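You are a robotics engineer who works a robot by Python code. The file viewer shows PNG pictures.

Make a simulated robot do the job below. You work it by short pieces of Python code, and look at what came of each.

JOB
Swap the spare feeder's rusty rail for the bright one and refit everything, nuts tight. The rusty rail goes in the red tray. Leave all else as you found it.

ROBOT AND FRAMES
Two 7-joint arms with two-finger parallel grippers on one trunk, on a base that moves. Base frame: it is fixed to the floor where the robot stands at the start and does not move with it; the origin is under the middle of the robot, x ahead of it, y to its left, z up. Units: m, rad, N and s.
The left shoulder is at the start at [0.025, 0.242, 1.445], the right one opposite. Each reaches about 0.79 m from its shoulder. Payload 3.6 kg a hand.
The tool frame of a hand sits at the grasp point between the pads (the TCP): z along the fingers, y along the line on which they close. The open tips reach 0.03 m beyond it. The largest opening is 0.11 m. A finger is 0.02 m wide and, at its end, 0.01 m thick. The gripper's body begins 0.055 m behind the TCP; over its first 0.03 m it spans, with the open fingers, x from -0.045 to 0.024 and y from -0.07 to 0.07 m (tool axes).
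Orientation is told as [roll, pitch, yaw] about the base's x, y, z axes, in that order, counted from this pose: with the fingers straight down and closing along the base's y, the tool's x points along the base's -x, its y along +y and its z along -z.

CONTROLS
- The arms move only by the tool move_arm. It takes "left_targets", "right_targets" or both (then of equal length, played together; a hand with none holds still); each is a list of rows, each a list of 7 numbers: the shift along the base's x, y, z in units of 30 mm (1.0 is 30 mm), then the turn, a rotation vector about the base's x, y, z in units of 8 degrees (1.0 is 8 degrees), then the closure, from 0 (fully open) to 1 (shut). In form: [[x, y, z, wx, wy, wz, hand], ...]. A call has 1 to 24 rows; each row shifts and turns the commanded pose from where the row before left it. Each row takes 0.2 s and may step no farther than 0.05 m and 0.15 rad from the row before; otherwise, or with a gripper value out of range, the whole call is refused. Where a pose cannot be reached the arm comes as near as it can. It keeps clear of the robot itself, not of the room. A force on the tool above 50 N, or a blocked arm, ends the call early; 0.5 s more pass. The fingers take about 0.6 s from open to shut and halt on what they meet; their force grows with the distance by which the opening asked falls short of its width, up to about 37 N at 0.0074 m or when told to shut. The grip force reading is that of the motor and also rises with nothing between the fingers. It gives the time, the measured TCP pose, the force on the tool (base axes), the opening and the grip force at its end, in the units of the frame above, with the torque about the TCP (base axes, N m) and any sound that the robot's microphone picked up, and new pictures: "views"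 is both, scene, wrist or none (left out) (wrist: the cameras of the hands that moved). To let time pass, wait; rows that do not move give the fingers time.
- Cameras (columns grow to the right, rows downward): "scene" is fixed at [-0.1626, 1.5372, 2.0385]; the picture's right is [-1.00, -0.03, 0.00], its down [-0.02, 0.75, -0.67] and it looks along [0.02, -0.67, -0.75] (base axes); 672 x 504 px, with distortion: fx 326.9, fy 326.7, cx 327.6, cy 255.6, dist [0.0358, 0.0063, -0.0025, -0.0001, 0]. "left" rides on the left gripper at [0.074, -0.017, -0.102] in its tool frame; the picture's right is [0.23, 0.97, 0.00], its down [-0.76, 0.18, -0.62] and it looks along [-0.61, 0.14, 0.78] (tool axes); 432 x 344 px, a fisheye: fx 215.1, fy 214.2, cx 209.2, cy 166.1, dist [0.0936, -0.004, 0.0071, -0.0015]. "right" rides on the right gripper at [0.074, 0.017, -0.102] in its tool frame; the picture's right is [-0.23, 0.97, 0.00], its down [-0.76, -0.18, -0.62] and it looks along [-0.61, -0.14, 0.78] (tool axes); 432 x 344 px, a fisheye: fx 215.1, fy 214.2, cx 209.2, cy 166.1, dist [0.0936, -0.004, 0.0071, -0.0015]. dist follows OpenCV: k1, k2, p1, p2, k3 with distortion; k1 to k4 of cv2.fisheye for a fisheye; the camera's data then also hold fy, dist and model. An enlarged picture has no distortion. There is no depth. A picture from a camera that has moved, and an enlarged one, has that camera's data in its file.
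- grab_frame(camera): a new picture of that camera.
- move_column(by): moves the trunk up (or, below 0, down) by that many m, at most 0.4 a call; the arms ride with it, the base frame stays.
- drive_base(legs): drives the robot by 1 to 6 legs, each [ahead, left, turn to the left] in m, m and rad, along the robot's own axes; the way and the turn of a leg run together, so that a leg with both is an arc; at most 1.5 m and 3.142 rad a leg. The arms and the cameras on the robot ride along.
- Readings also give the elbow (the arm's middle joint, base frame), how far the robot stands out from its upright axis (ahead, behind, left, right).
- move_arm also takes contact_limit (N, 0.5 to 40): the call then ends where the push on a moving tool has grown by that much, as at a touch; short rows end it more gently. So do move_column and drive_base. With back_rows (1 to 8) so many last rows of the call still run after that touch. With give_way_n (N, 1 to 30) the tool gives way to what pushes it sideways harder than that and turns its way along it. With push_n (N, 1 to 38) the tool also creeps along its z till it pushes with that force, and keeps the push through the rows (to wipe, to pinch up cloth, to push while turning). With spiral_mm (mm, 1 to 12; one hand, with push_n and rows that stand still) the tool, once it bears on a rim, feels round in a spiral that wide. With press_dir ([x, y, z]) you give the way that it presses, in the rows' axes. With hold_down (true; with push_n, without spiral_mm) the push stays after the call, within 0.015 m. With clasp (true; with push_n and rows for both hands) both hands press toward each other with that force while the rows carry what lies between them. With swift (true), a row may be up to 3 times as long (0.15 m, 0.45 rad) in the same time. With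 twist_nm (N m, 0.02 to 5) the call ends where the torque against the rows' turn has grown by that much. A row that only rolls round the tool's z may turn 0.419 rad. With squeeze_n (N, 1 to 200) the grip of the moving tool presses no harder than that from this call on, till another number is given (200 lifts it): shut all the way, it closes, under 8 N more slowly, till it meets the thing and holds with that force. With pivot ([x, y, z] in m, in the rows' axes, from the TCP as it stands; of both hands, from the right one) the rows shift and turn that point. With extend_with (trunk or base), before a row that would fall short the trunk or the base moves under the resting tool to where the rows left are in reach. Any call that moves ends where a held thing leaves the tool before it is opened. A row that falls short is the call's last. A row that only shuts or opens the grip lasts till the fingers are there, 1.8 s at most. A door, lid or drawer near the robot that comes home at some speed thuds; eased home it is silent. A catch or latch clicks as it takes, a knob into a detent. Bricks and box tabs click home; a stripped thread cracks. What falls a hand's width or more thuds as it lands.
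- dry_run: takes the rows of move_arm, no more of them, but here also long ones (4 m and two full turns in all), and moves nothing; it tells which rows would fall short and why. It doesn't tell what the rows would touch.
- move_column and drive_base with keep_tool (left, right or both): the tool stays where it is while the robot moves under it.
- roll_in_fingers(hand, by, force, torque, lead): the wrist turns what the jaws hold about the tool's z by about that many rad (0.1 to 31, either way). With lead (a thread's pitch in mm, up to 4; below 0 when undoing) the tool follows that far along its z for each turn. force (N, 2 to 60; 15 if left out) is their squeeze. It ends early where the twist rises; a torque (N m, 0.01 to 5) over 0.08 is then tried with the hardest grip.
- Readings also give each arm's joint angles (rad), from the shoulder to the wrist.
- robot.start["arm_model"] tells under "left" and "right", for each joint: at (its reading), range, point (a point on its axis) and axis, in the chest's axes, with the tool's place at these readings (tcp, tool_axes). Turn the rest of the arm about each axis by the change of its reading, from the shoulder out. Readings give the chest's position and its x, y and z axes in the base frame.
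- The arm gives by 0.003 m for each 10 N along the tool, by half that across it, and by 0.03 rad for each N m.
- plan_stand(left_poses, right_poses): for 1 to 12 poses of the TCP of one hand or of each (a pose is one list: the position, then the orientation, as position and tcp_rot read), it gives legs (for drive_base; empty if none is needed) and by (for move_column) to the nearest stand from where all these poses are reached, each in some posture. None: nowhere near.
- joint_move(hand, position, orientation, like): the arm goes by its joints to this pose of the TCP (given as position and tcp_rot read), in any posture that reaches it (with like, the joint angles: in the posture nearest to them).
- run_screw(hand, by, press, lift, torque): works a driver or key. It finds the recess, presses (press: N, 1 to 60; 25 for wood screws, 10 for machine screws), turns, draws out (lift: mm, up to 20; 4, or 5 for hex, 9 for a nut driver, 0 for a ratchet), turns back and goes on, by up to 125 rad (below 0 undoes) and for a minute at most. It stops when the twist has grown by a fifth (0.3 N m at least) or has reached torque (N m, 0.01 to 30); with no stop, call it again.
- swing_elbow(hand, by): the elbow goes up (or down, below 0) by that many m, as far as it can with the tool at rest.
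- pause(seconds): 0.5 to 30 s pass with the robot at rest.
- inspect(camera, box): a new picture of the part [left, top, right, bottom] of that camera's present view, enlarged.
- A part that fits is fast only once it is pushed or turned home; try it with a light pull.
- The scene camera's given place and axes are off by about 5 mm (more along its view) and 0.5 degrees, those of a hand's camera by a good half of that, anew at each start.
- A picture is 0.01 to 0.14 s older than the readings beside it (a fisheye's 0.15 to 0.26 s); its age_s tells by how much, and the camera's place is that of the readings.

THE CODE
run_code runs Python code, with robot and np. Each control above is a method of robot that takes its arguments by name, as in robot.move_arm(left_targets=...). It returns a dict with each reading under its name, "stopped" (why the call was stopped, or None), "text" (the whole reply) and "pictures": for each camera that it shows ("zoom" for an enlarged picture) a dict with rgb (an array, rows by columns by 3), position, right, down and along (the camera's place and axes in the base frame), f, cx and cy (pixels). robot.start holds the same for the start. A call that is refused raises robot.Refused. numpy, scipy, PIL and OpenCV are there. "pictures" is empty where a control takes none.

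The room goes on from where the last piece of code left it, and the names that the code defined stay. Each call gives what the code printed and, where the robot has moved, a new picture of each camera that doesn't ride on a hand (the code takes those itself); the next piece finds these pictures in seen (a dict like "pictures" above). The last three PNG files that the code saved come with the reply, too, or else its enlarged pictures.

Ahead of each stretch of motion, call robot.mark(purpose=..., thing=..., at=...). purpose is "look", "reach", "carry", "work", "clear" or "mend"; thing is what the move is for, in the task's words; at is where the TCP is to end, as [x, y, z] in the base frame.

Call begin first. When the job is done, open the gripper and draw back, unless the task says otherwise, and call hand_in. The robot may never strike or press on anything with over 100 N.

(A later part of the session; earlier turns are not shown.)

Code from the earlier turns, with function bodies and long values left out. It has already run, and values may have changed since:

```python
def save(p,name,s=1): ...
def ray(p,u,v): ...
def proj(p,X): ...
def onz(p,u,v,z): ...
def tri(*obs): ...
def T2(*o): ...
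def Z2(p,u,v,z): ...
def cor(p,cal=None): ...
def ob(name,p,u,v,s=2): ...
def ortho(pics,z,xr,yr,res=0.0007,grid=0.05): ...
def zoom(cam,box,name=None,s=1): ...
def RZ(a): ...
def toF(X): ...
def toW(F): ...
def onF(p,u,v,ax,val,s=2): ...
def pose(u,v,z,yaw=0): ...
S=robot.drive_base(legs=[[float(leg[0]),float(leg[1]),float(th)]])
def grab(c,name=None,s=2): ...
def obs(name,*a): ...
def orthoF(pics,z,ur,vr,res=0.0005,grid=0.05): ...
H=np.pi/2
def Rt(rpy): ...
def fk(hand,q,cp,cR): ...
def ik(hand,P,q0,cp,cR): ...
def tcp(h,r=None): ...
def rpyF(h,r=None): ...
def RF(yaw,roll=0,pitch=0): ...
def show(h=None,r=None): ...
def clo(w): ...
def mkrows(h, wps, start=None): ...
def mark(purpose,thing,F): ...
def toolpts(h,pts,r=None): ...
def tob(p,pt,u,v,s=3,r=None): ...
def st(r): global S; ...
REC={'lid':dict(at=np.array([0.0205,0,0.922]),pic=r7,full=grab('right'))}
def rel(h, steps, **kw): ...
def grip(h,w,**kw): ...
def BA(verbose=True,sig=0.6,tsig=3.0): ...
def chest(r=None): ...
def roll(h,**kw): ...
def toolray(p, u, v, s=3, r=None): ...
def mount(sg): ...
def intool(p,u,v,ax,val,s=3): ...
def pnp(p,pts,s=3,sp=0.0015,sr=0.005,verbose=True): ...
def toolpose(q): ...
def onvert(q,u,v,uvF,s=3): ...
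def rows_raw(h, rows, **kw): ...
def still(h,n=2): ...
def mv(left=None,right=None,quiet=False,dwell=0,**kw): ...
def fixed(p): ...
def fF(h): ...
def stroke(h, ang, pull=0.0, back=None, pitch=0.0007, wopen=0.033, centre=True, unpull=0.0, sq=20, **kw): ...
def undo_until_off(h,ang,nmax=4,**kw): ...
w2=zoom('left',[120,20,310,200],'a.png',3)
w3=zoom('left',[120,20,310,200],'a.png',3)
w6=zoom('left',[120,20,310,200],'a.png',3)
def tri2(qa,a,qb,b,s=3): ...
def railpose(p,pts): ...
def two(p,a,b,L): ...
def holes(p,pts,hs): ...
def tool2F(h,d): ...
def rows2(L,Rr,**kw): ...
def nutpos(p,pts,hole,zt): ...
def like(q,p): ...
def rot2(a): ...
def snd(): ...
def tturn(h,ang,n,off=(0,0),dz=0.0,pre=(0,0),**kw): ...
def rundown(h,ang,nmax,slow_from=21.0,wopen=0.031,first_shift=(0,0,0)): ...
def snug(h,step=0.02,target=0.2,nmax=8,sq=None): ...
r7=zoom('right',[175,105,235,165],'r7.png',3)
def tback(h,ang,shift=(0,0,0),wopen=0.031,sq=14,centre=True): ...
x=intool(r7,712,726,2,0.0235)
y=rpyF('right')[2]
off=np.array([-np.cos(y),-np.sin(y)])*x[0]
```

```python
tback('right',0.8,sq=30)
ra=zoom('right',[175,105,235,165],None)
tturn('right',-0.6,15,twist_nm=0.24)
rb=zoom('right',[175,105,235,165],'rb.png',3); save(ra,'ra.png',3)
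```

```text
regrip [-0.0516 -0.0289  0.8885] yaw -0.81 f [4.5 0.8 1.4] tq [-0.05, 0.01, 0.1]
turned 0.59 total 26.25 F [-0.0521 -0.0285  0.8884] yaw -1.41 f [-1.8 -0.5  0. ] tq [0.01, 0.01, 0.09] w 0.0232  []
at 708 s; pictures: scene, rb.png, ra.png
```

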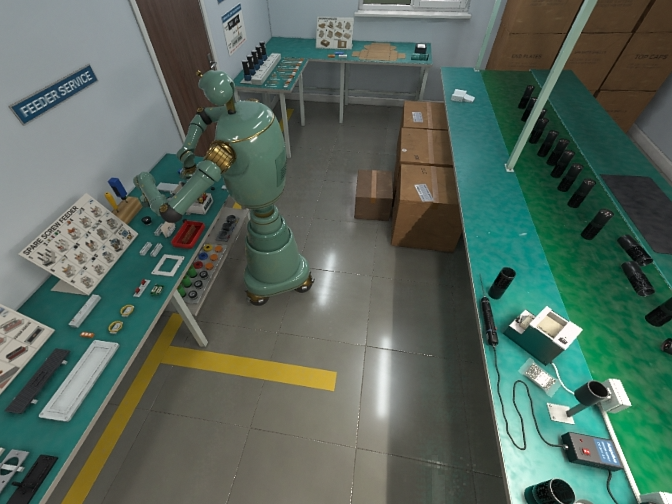

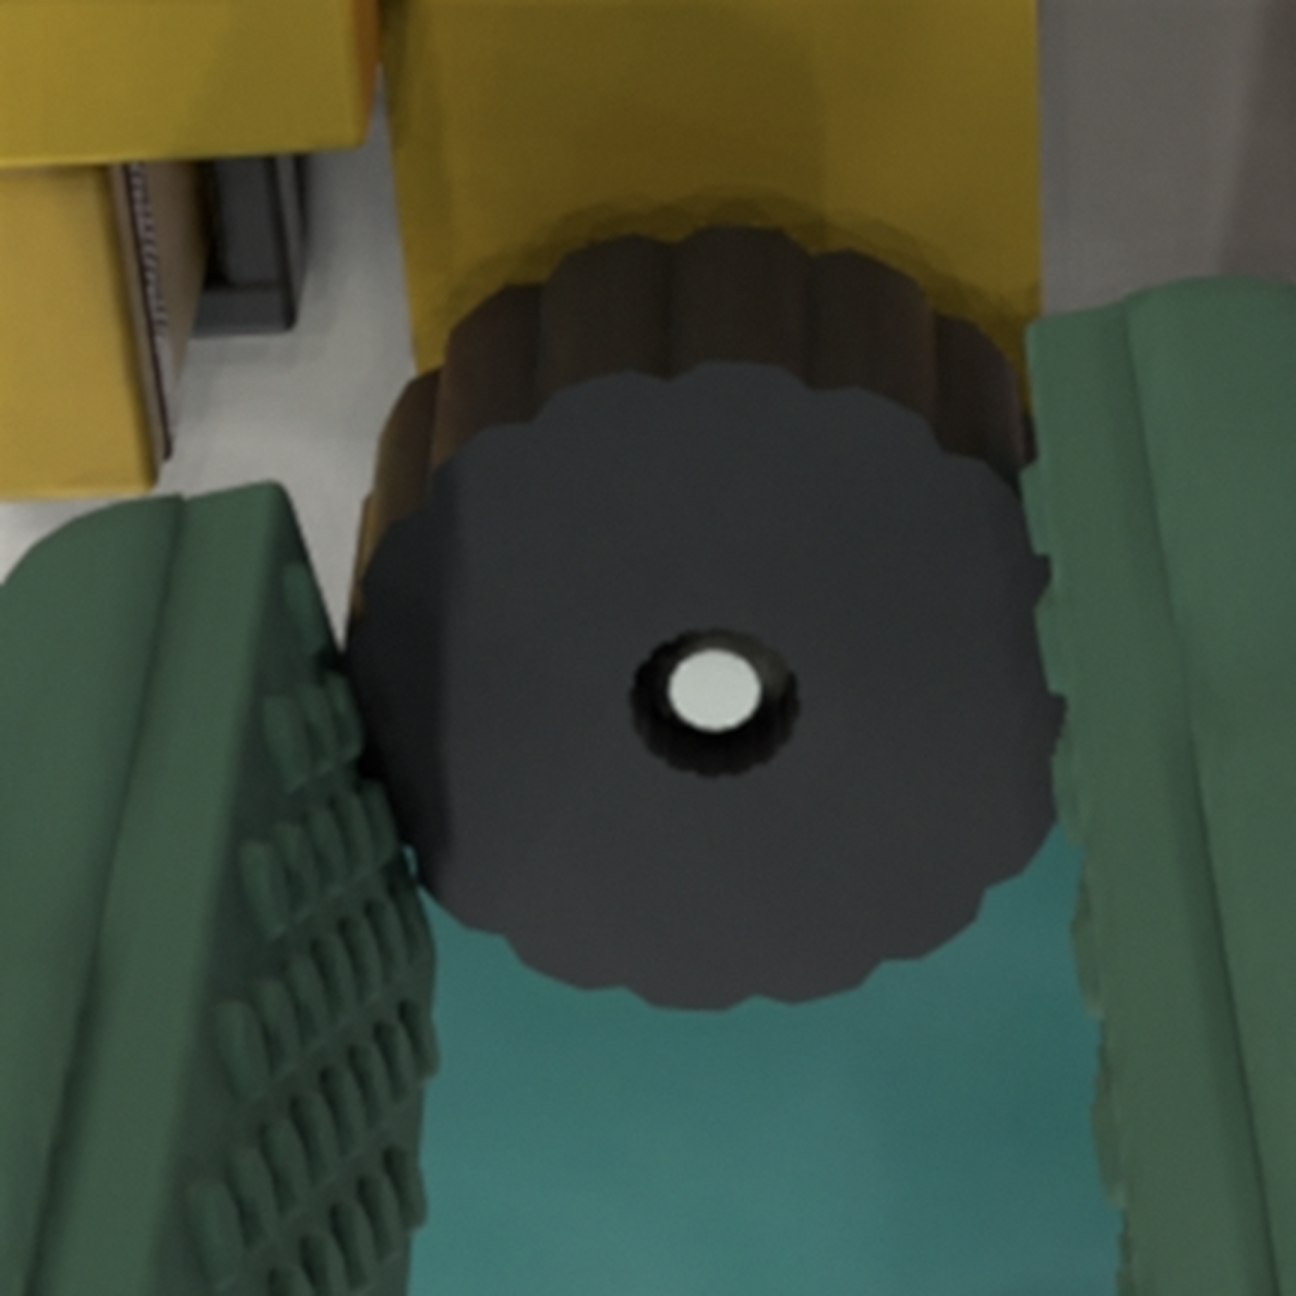

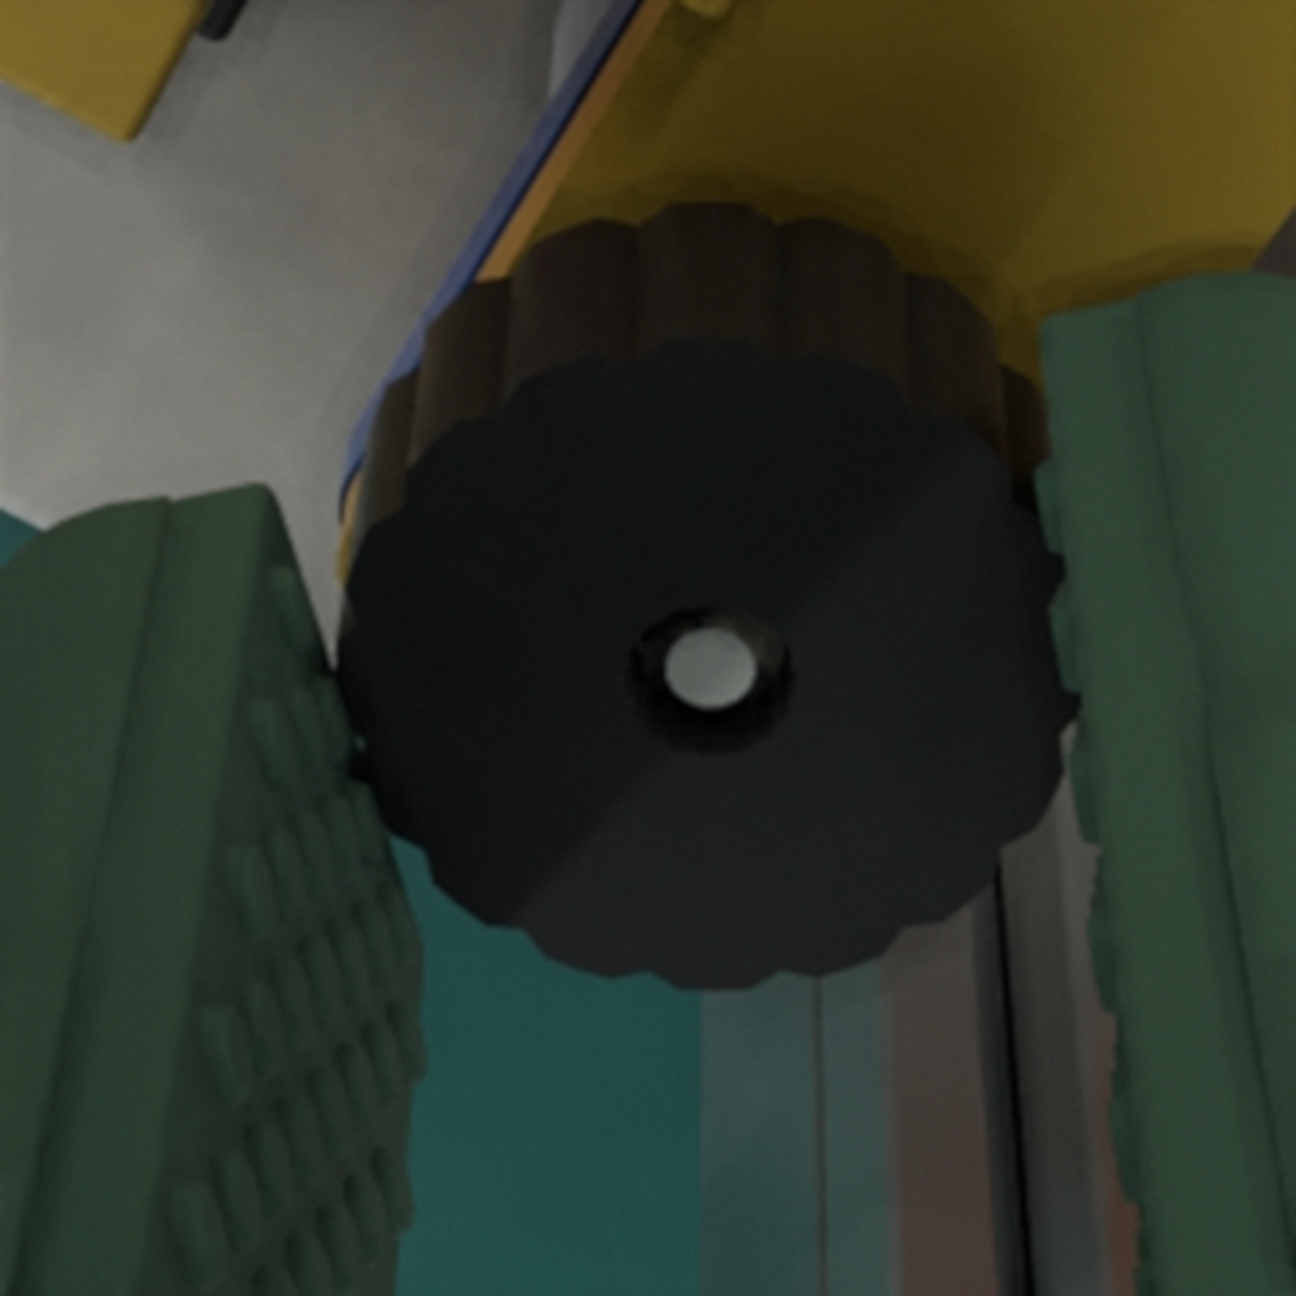

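```python
tturn('right',-0.28,7,twist_nm=0.14)
rc=zoom('right',[175,105,235,165],'rc.png',3)
```

```text
turned 0.03 total 26.28 F [-0.0508 -0.027   0.8874] yaw -1.44 f [-1.9  0.9  0.6] tq [-0.02, 0.01, -0.18] w 0.0232 stopped in row 2 (right hand): the torque grew by the amount asked; the commanded pose is now the measured one []
at 709 s; pictures: scene, rc.png
```

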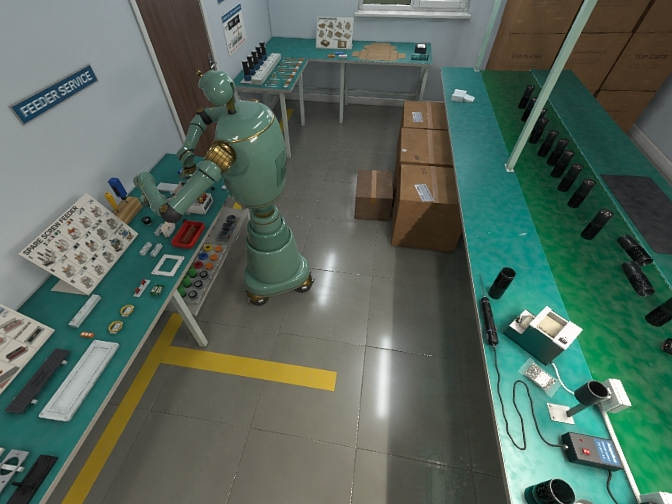

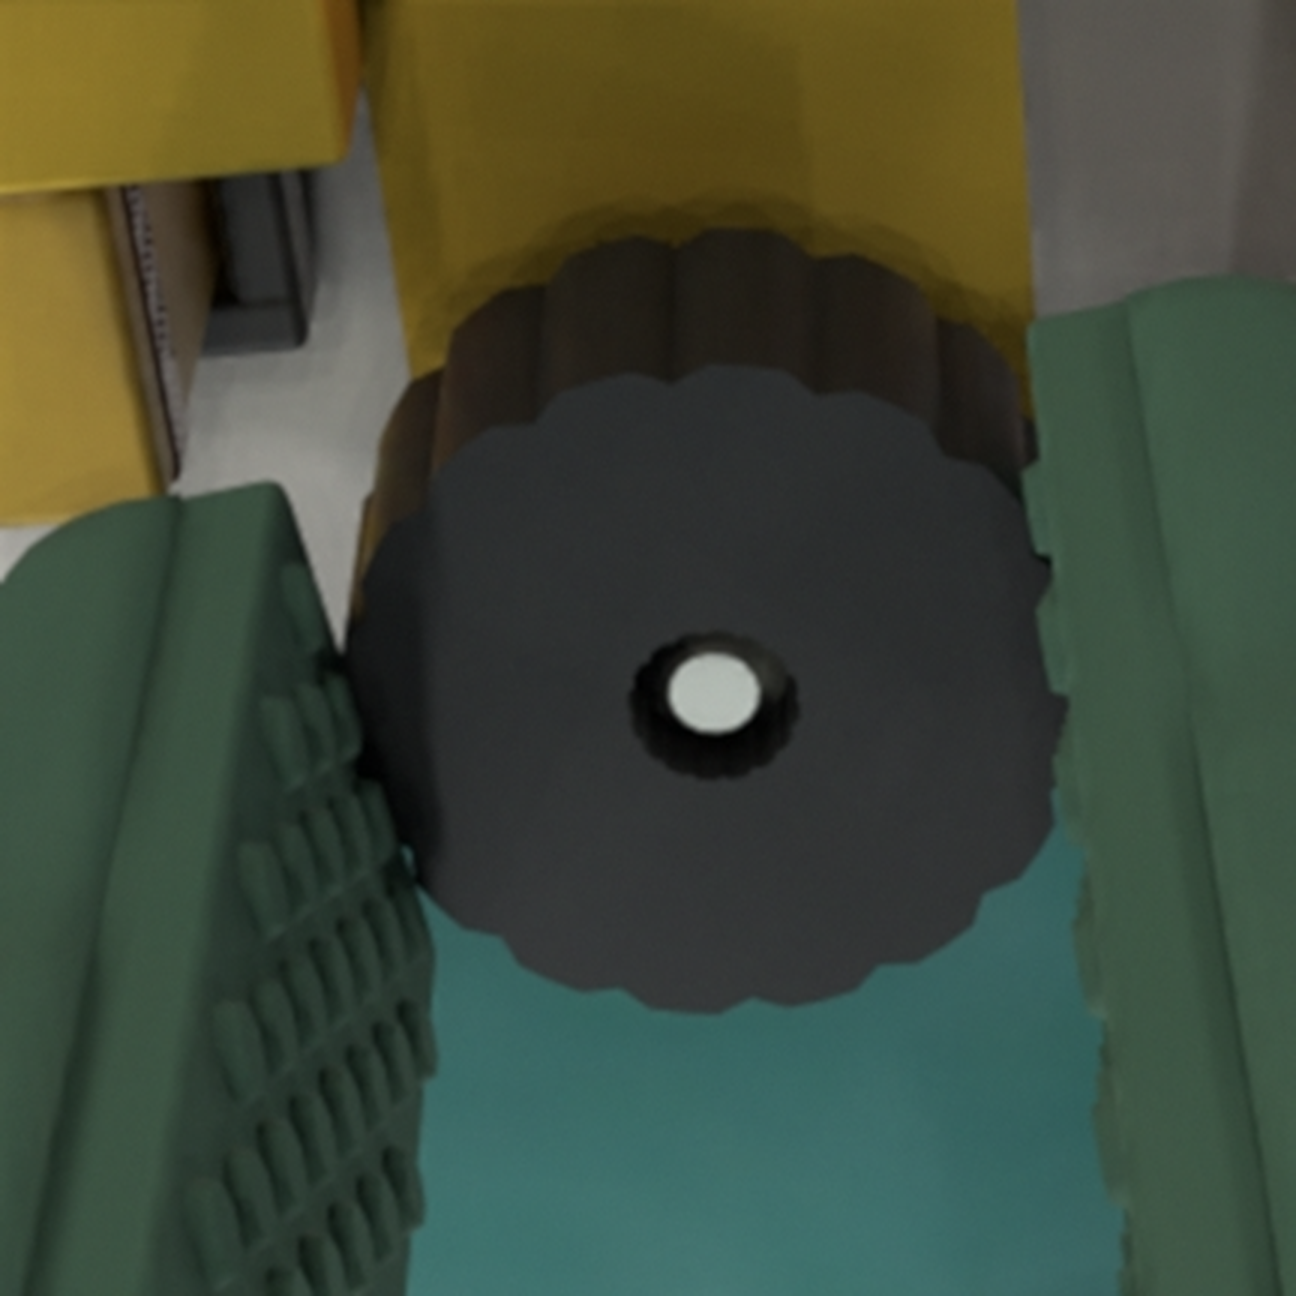

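```python
mark('clear','right front thumb nut',(0.1158,-0.24,0.87))
grip('right',0.031)
mv(right=[(None,None,0.94,None,None,0.025),(0.05,-0.17,0.94,-H,None,0.04),(0.115,-0.24,0.87,-H,0.026,0.035)],dwell=2)
print({k:(v if not isinstance(v,dict) else 'pic') for k,v in REC['wall'].items()})
print({k:(v if not isinstance(v,dict) else 'pic') for k,v in REC['brush'].items()})
x0=zoom('left',[120,20,310,200],'x0.png',3)
save(w6,'w6.png',3); save(w2,'w2.png',3)
```

```text
right F [-0.051  -0.027   0.8869] rot [-0.009  0.    -1.425] w 0.0313 g 0.1 f [ 0.7  0.1 -0.7] tq [0.0, 0.02, 0.01] q [ 1.49  0.19 -1.87  1.73 -2.25  1.52 -0.56]
  | right joints allow a turn about the tool's z of: [4.014, -2.618]
right F [ 0.1148 -0.2406  0.8687] rot [ 0.005 -0.003 -1.569] w 0.0261 g 0.2 f [0.9 0.4 0.5] tq [0.0, 0.0, 0.02] q [ 1.49  0.52 -1.86  1.26 -2.01  1.37 -1.19]
  | right joints allow a turn about the tool's z of: [4.538, -1.745]
{'pic': 'pic', 'S': 'pic', 'true': (array([-0.0257,  0.0007,  0.893 ]), array([-0.0045, -0.0012, -1.5741])), 'park': array([0.0295, 0.2352, 0.8372]), 'parkpic': 'pic', 'parkopen': 'pic'}
{'pic': 'pic', 'S': 'pic', 'park': array([ 0.1158, -0.24  ,  0.815 ]), 'parkpic': 'pic', 'parkopen': 'pic'}
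at 714 s; pictures: scene, x0.png, w6.png, w2.png
```

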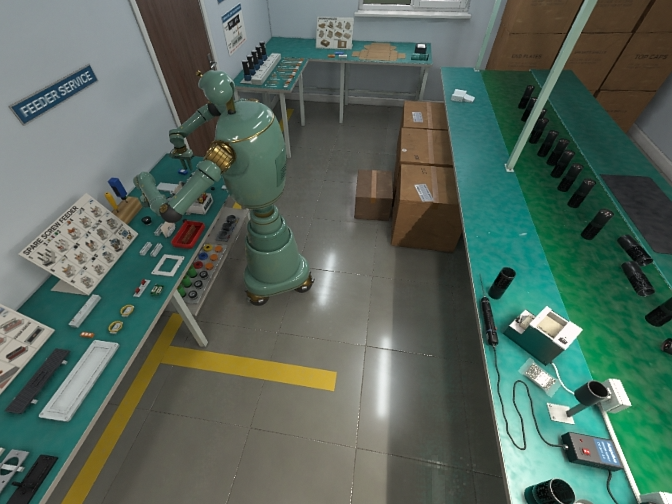

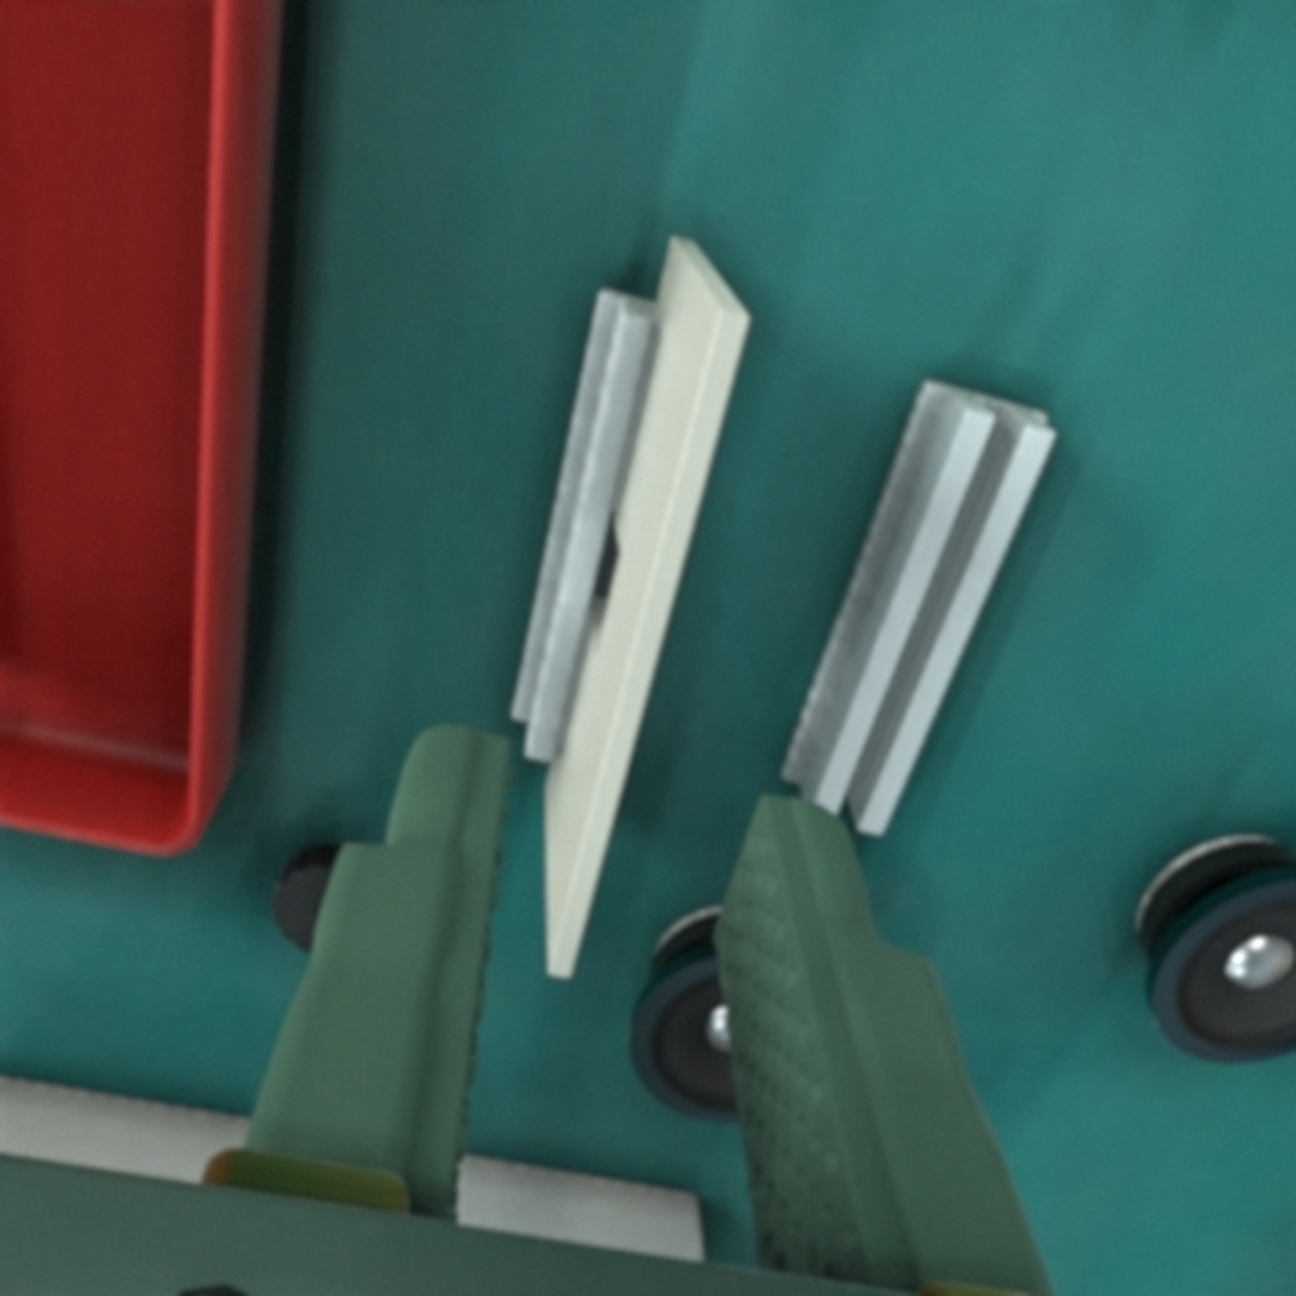

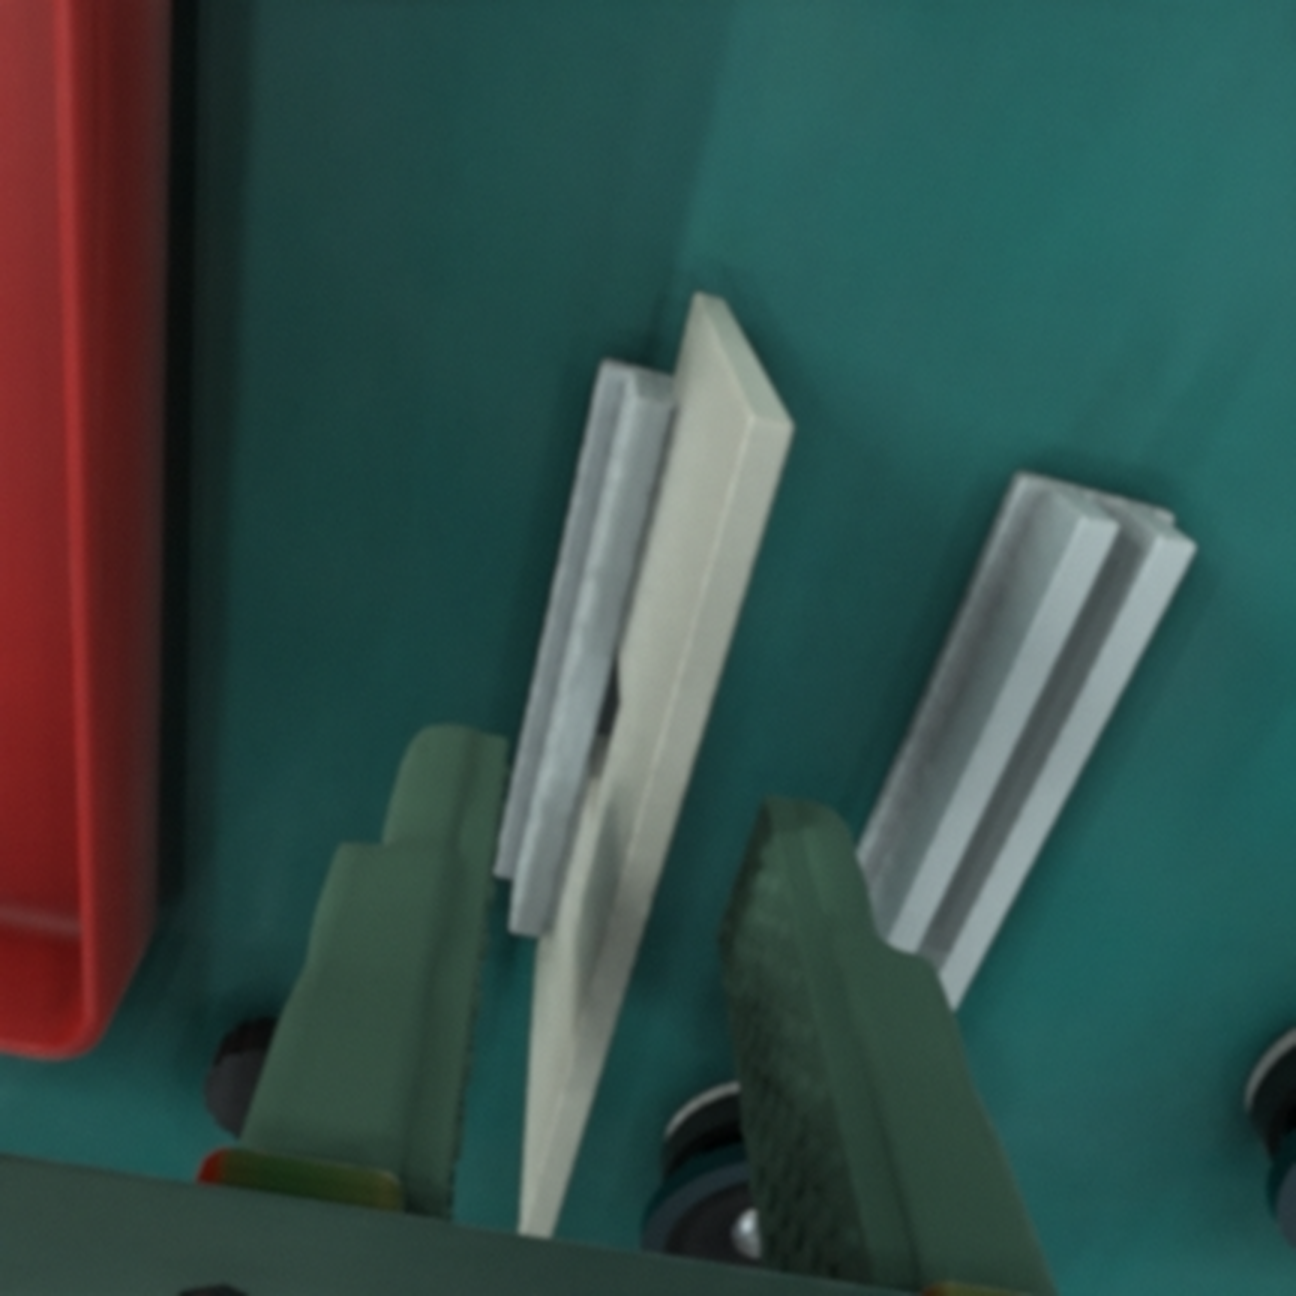

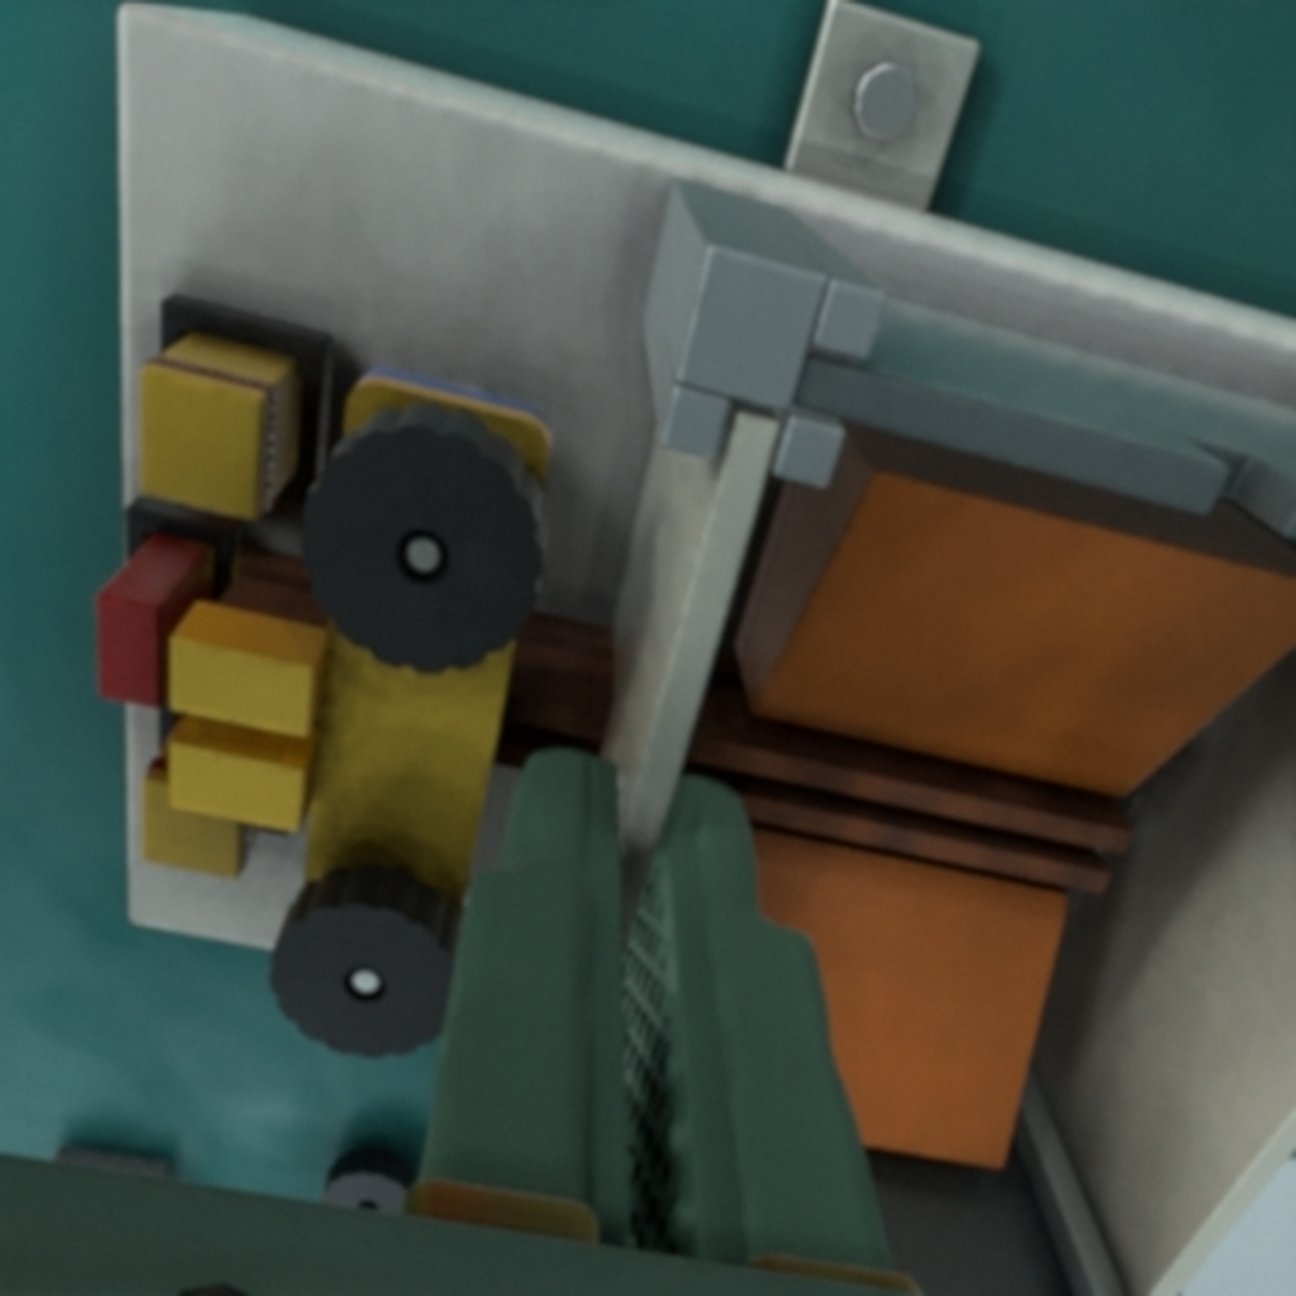

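```python
mark('reach','front wall',(0.0295,0.2352,0.837))
mv(left=[(0.0295,0.2352,0.852,-H,None,0.024),(0.0295,0.2352,0.837,None,None,0.008)],dwell=2)
x1=zoom('left',[120,20,310,200],'x1.png',3)
save(REC['wall']['parkpic'],'wp.png',3); save(w3,'w3.png',3)
```

```text
left F [0.0295 0.2353 0.8372] rot [-0.001  0.003 -1.573] w 0.028 g 0.1 f [-0.2  0.2  0.1] tq [-0.01, -0.05, 0.01] q [ 0.77  0.73 -0.94  1.63  1.54 -1.88 -0.27]
  | left joints allow a turn about the tool's z of: [2.618, -3.142]
at 715 s; pictures: scene, x1.png, wp.png, w3.png
```

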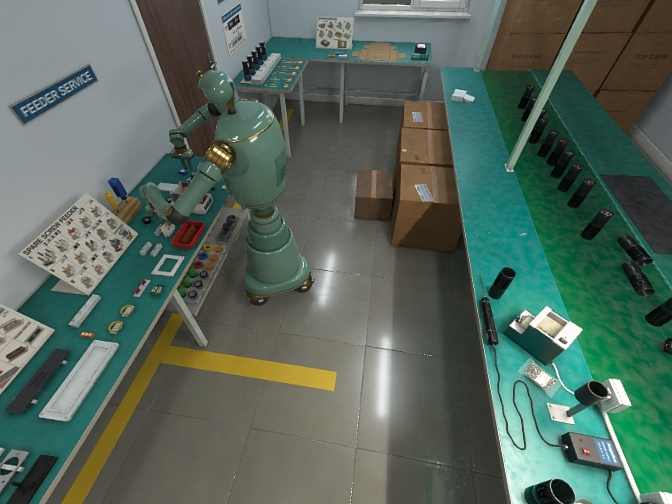

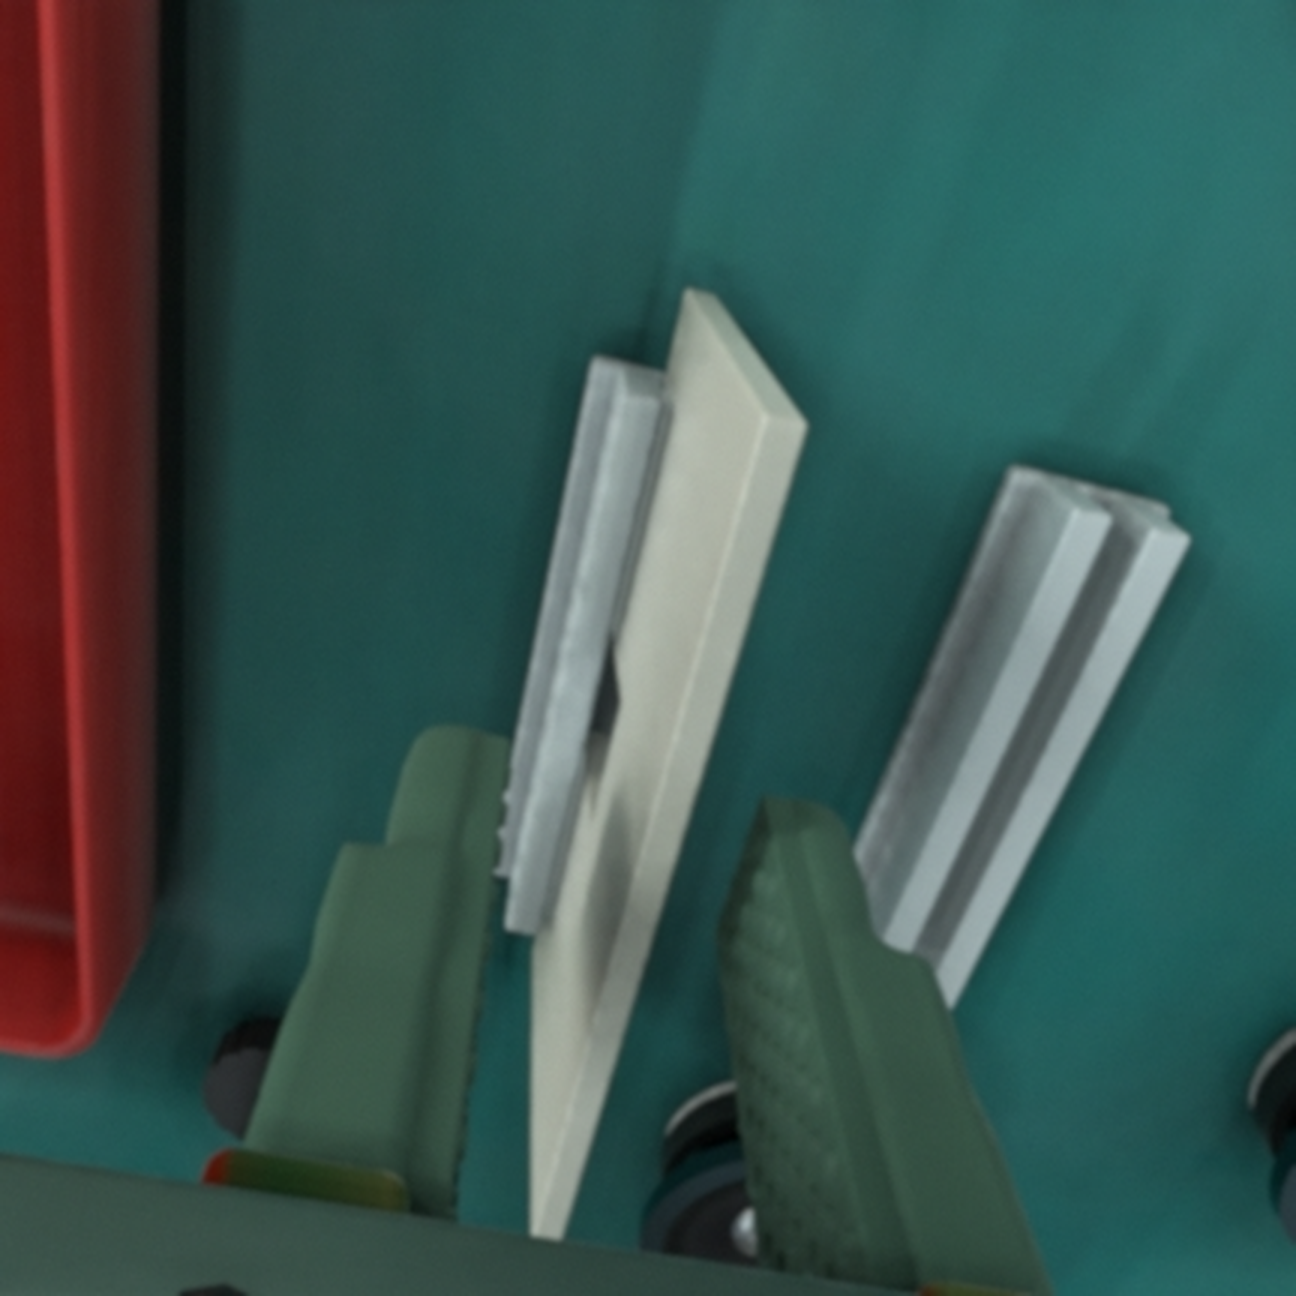

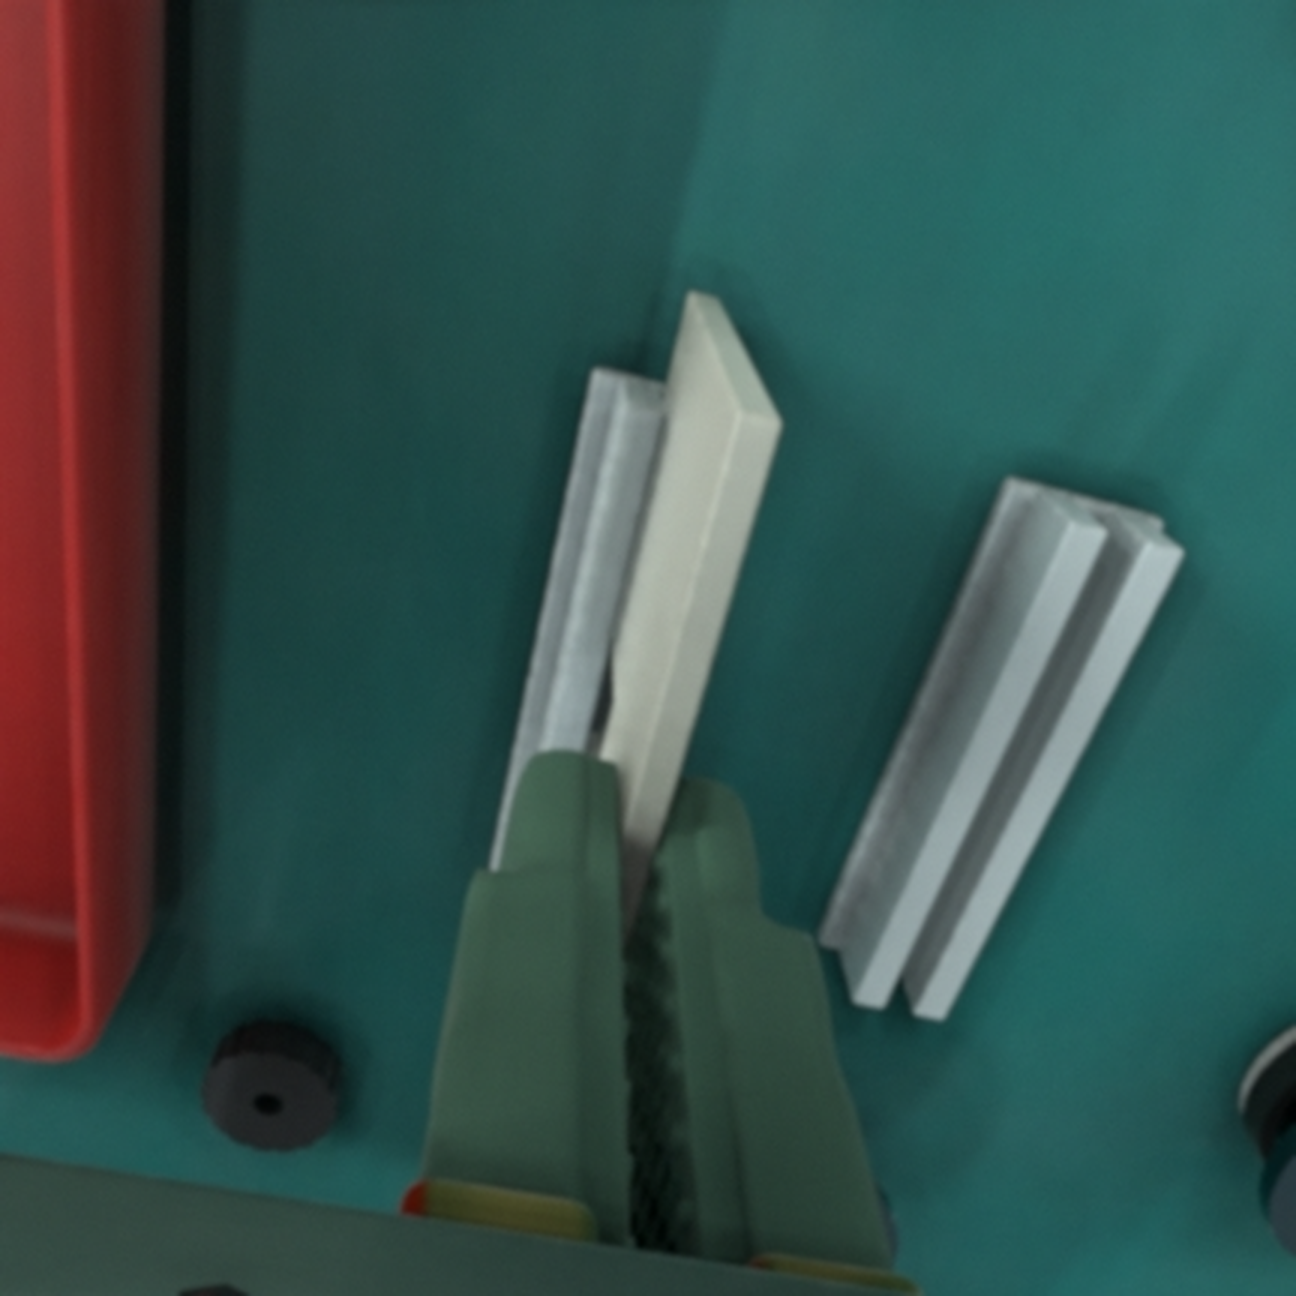

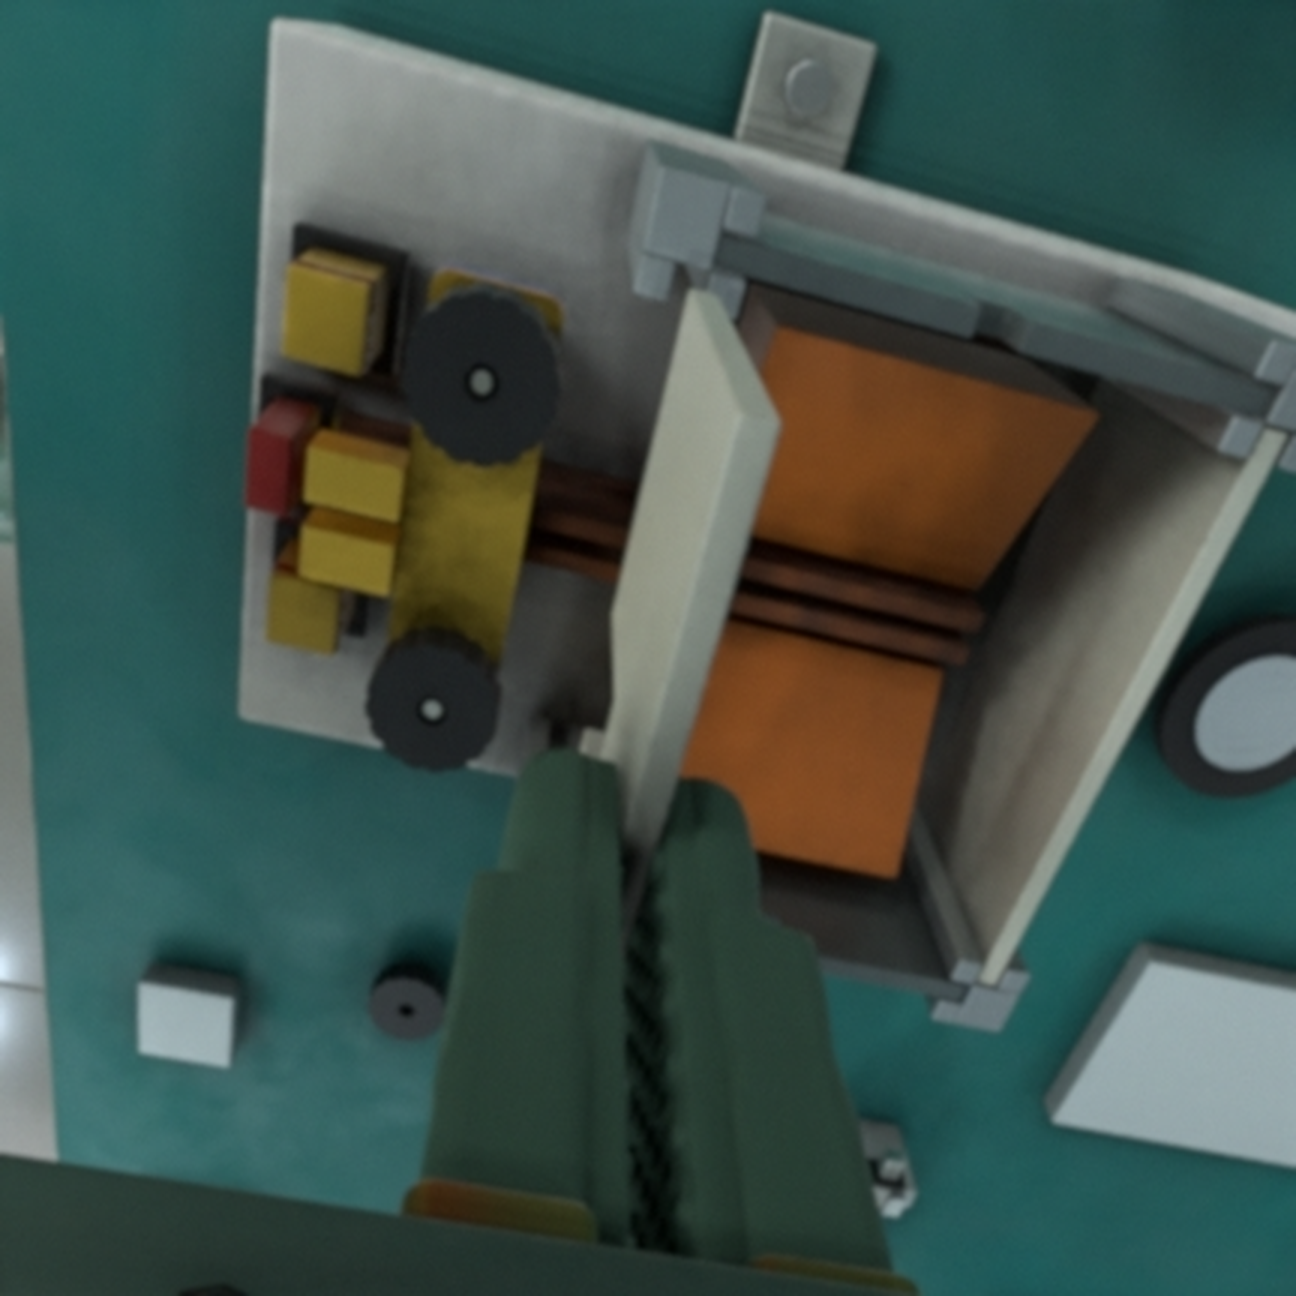

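```python
rows_raw('left',[(0,0,0,0,0,0,clo(0.012)),(0,0,0,0,0,0,1),(0,0,0,0,0,0,1),(0,0,0,0,0,0,1)],squeeze_n=25)
x2=zoom('left',[120,20,310,200],'x2.png',3)
if 0.002<S['left_width']<0.005 and np.linalg.norm(fF('left'))<5:
    mark('carry','front wall',(-0.025,0.0005,0.893))
    rel('left',[(0,0,0.02,0,None,4)],contact_limit=8)
    if not S['stopped']:
        mv(left=[(0.025,0.22,0.93,None,None,0.035),(0.0,0.15,0.99,None,None,0.035),(-0.025,0.001,0.995,-H,None,0.035),(-0.025,0.0005,0.974,None,None,0.011)],dwell=2)
        x3=zoom('left',[120,20,310,200],'x3.png',3)
```

```text
left F [0.0296 0.2352 0.8372] rot [-0.002  0.004 -1.574] w 0.0037 g 22.8 f [-1.  -0.2  0.3] tq [0.02, 0.02, 0.02] q [ 0.78  0.73 -0.94  1.63  1.54 -1.89 -0.26]
  | left joints allow a turn about the tool's z of: [2.618, -3.142]
left F [0.0289 0.2341 0.8566] rot [ 0.     0.004 -1.572] w 0.0037 g 22.7 f [-0.1  0.4 -0.1] tq [-0.04, 0.0, 0.0] q [ 0.8   0.75 -0.94  1.68  1.6  -1.94 -0.22]
  | left joints allow a turn about the tool's z of: [2.793, -3.142]
left F [-0.0237 -0.0011  0.9758] rot [ 0.    -0.004 -1.572] w 0.0037 g 22.9 f [ 0.4 -0.2 -1.7] tq [0.03, -0.01, 0.04] q [ 1.24  0.3  -1.3   1.83  2.   -2.24  0.66]
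  | left joints allow a turn about the tool's z of: [3.84, -2.618]
at 721 s; pictures: scene, x2.png, x3.png
```

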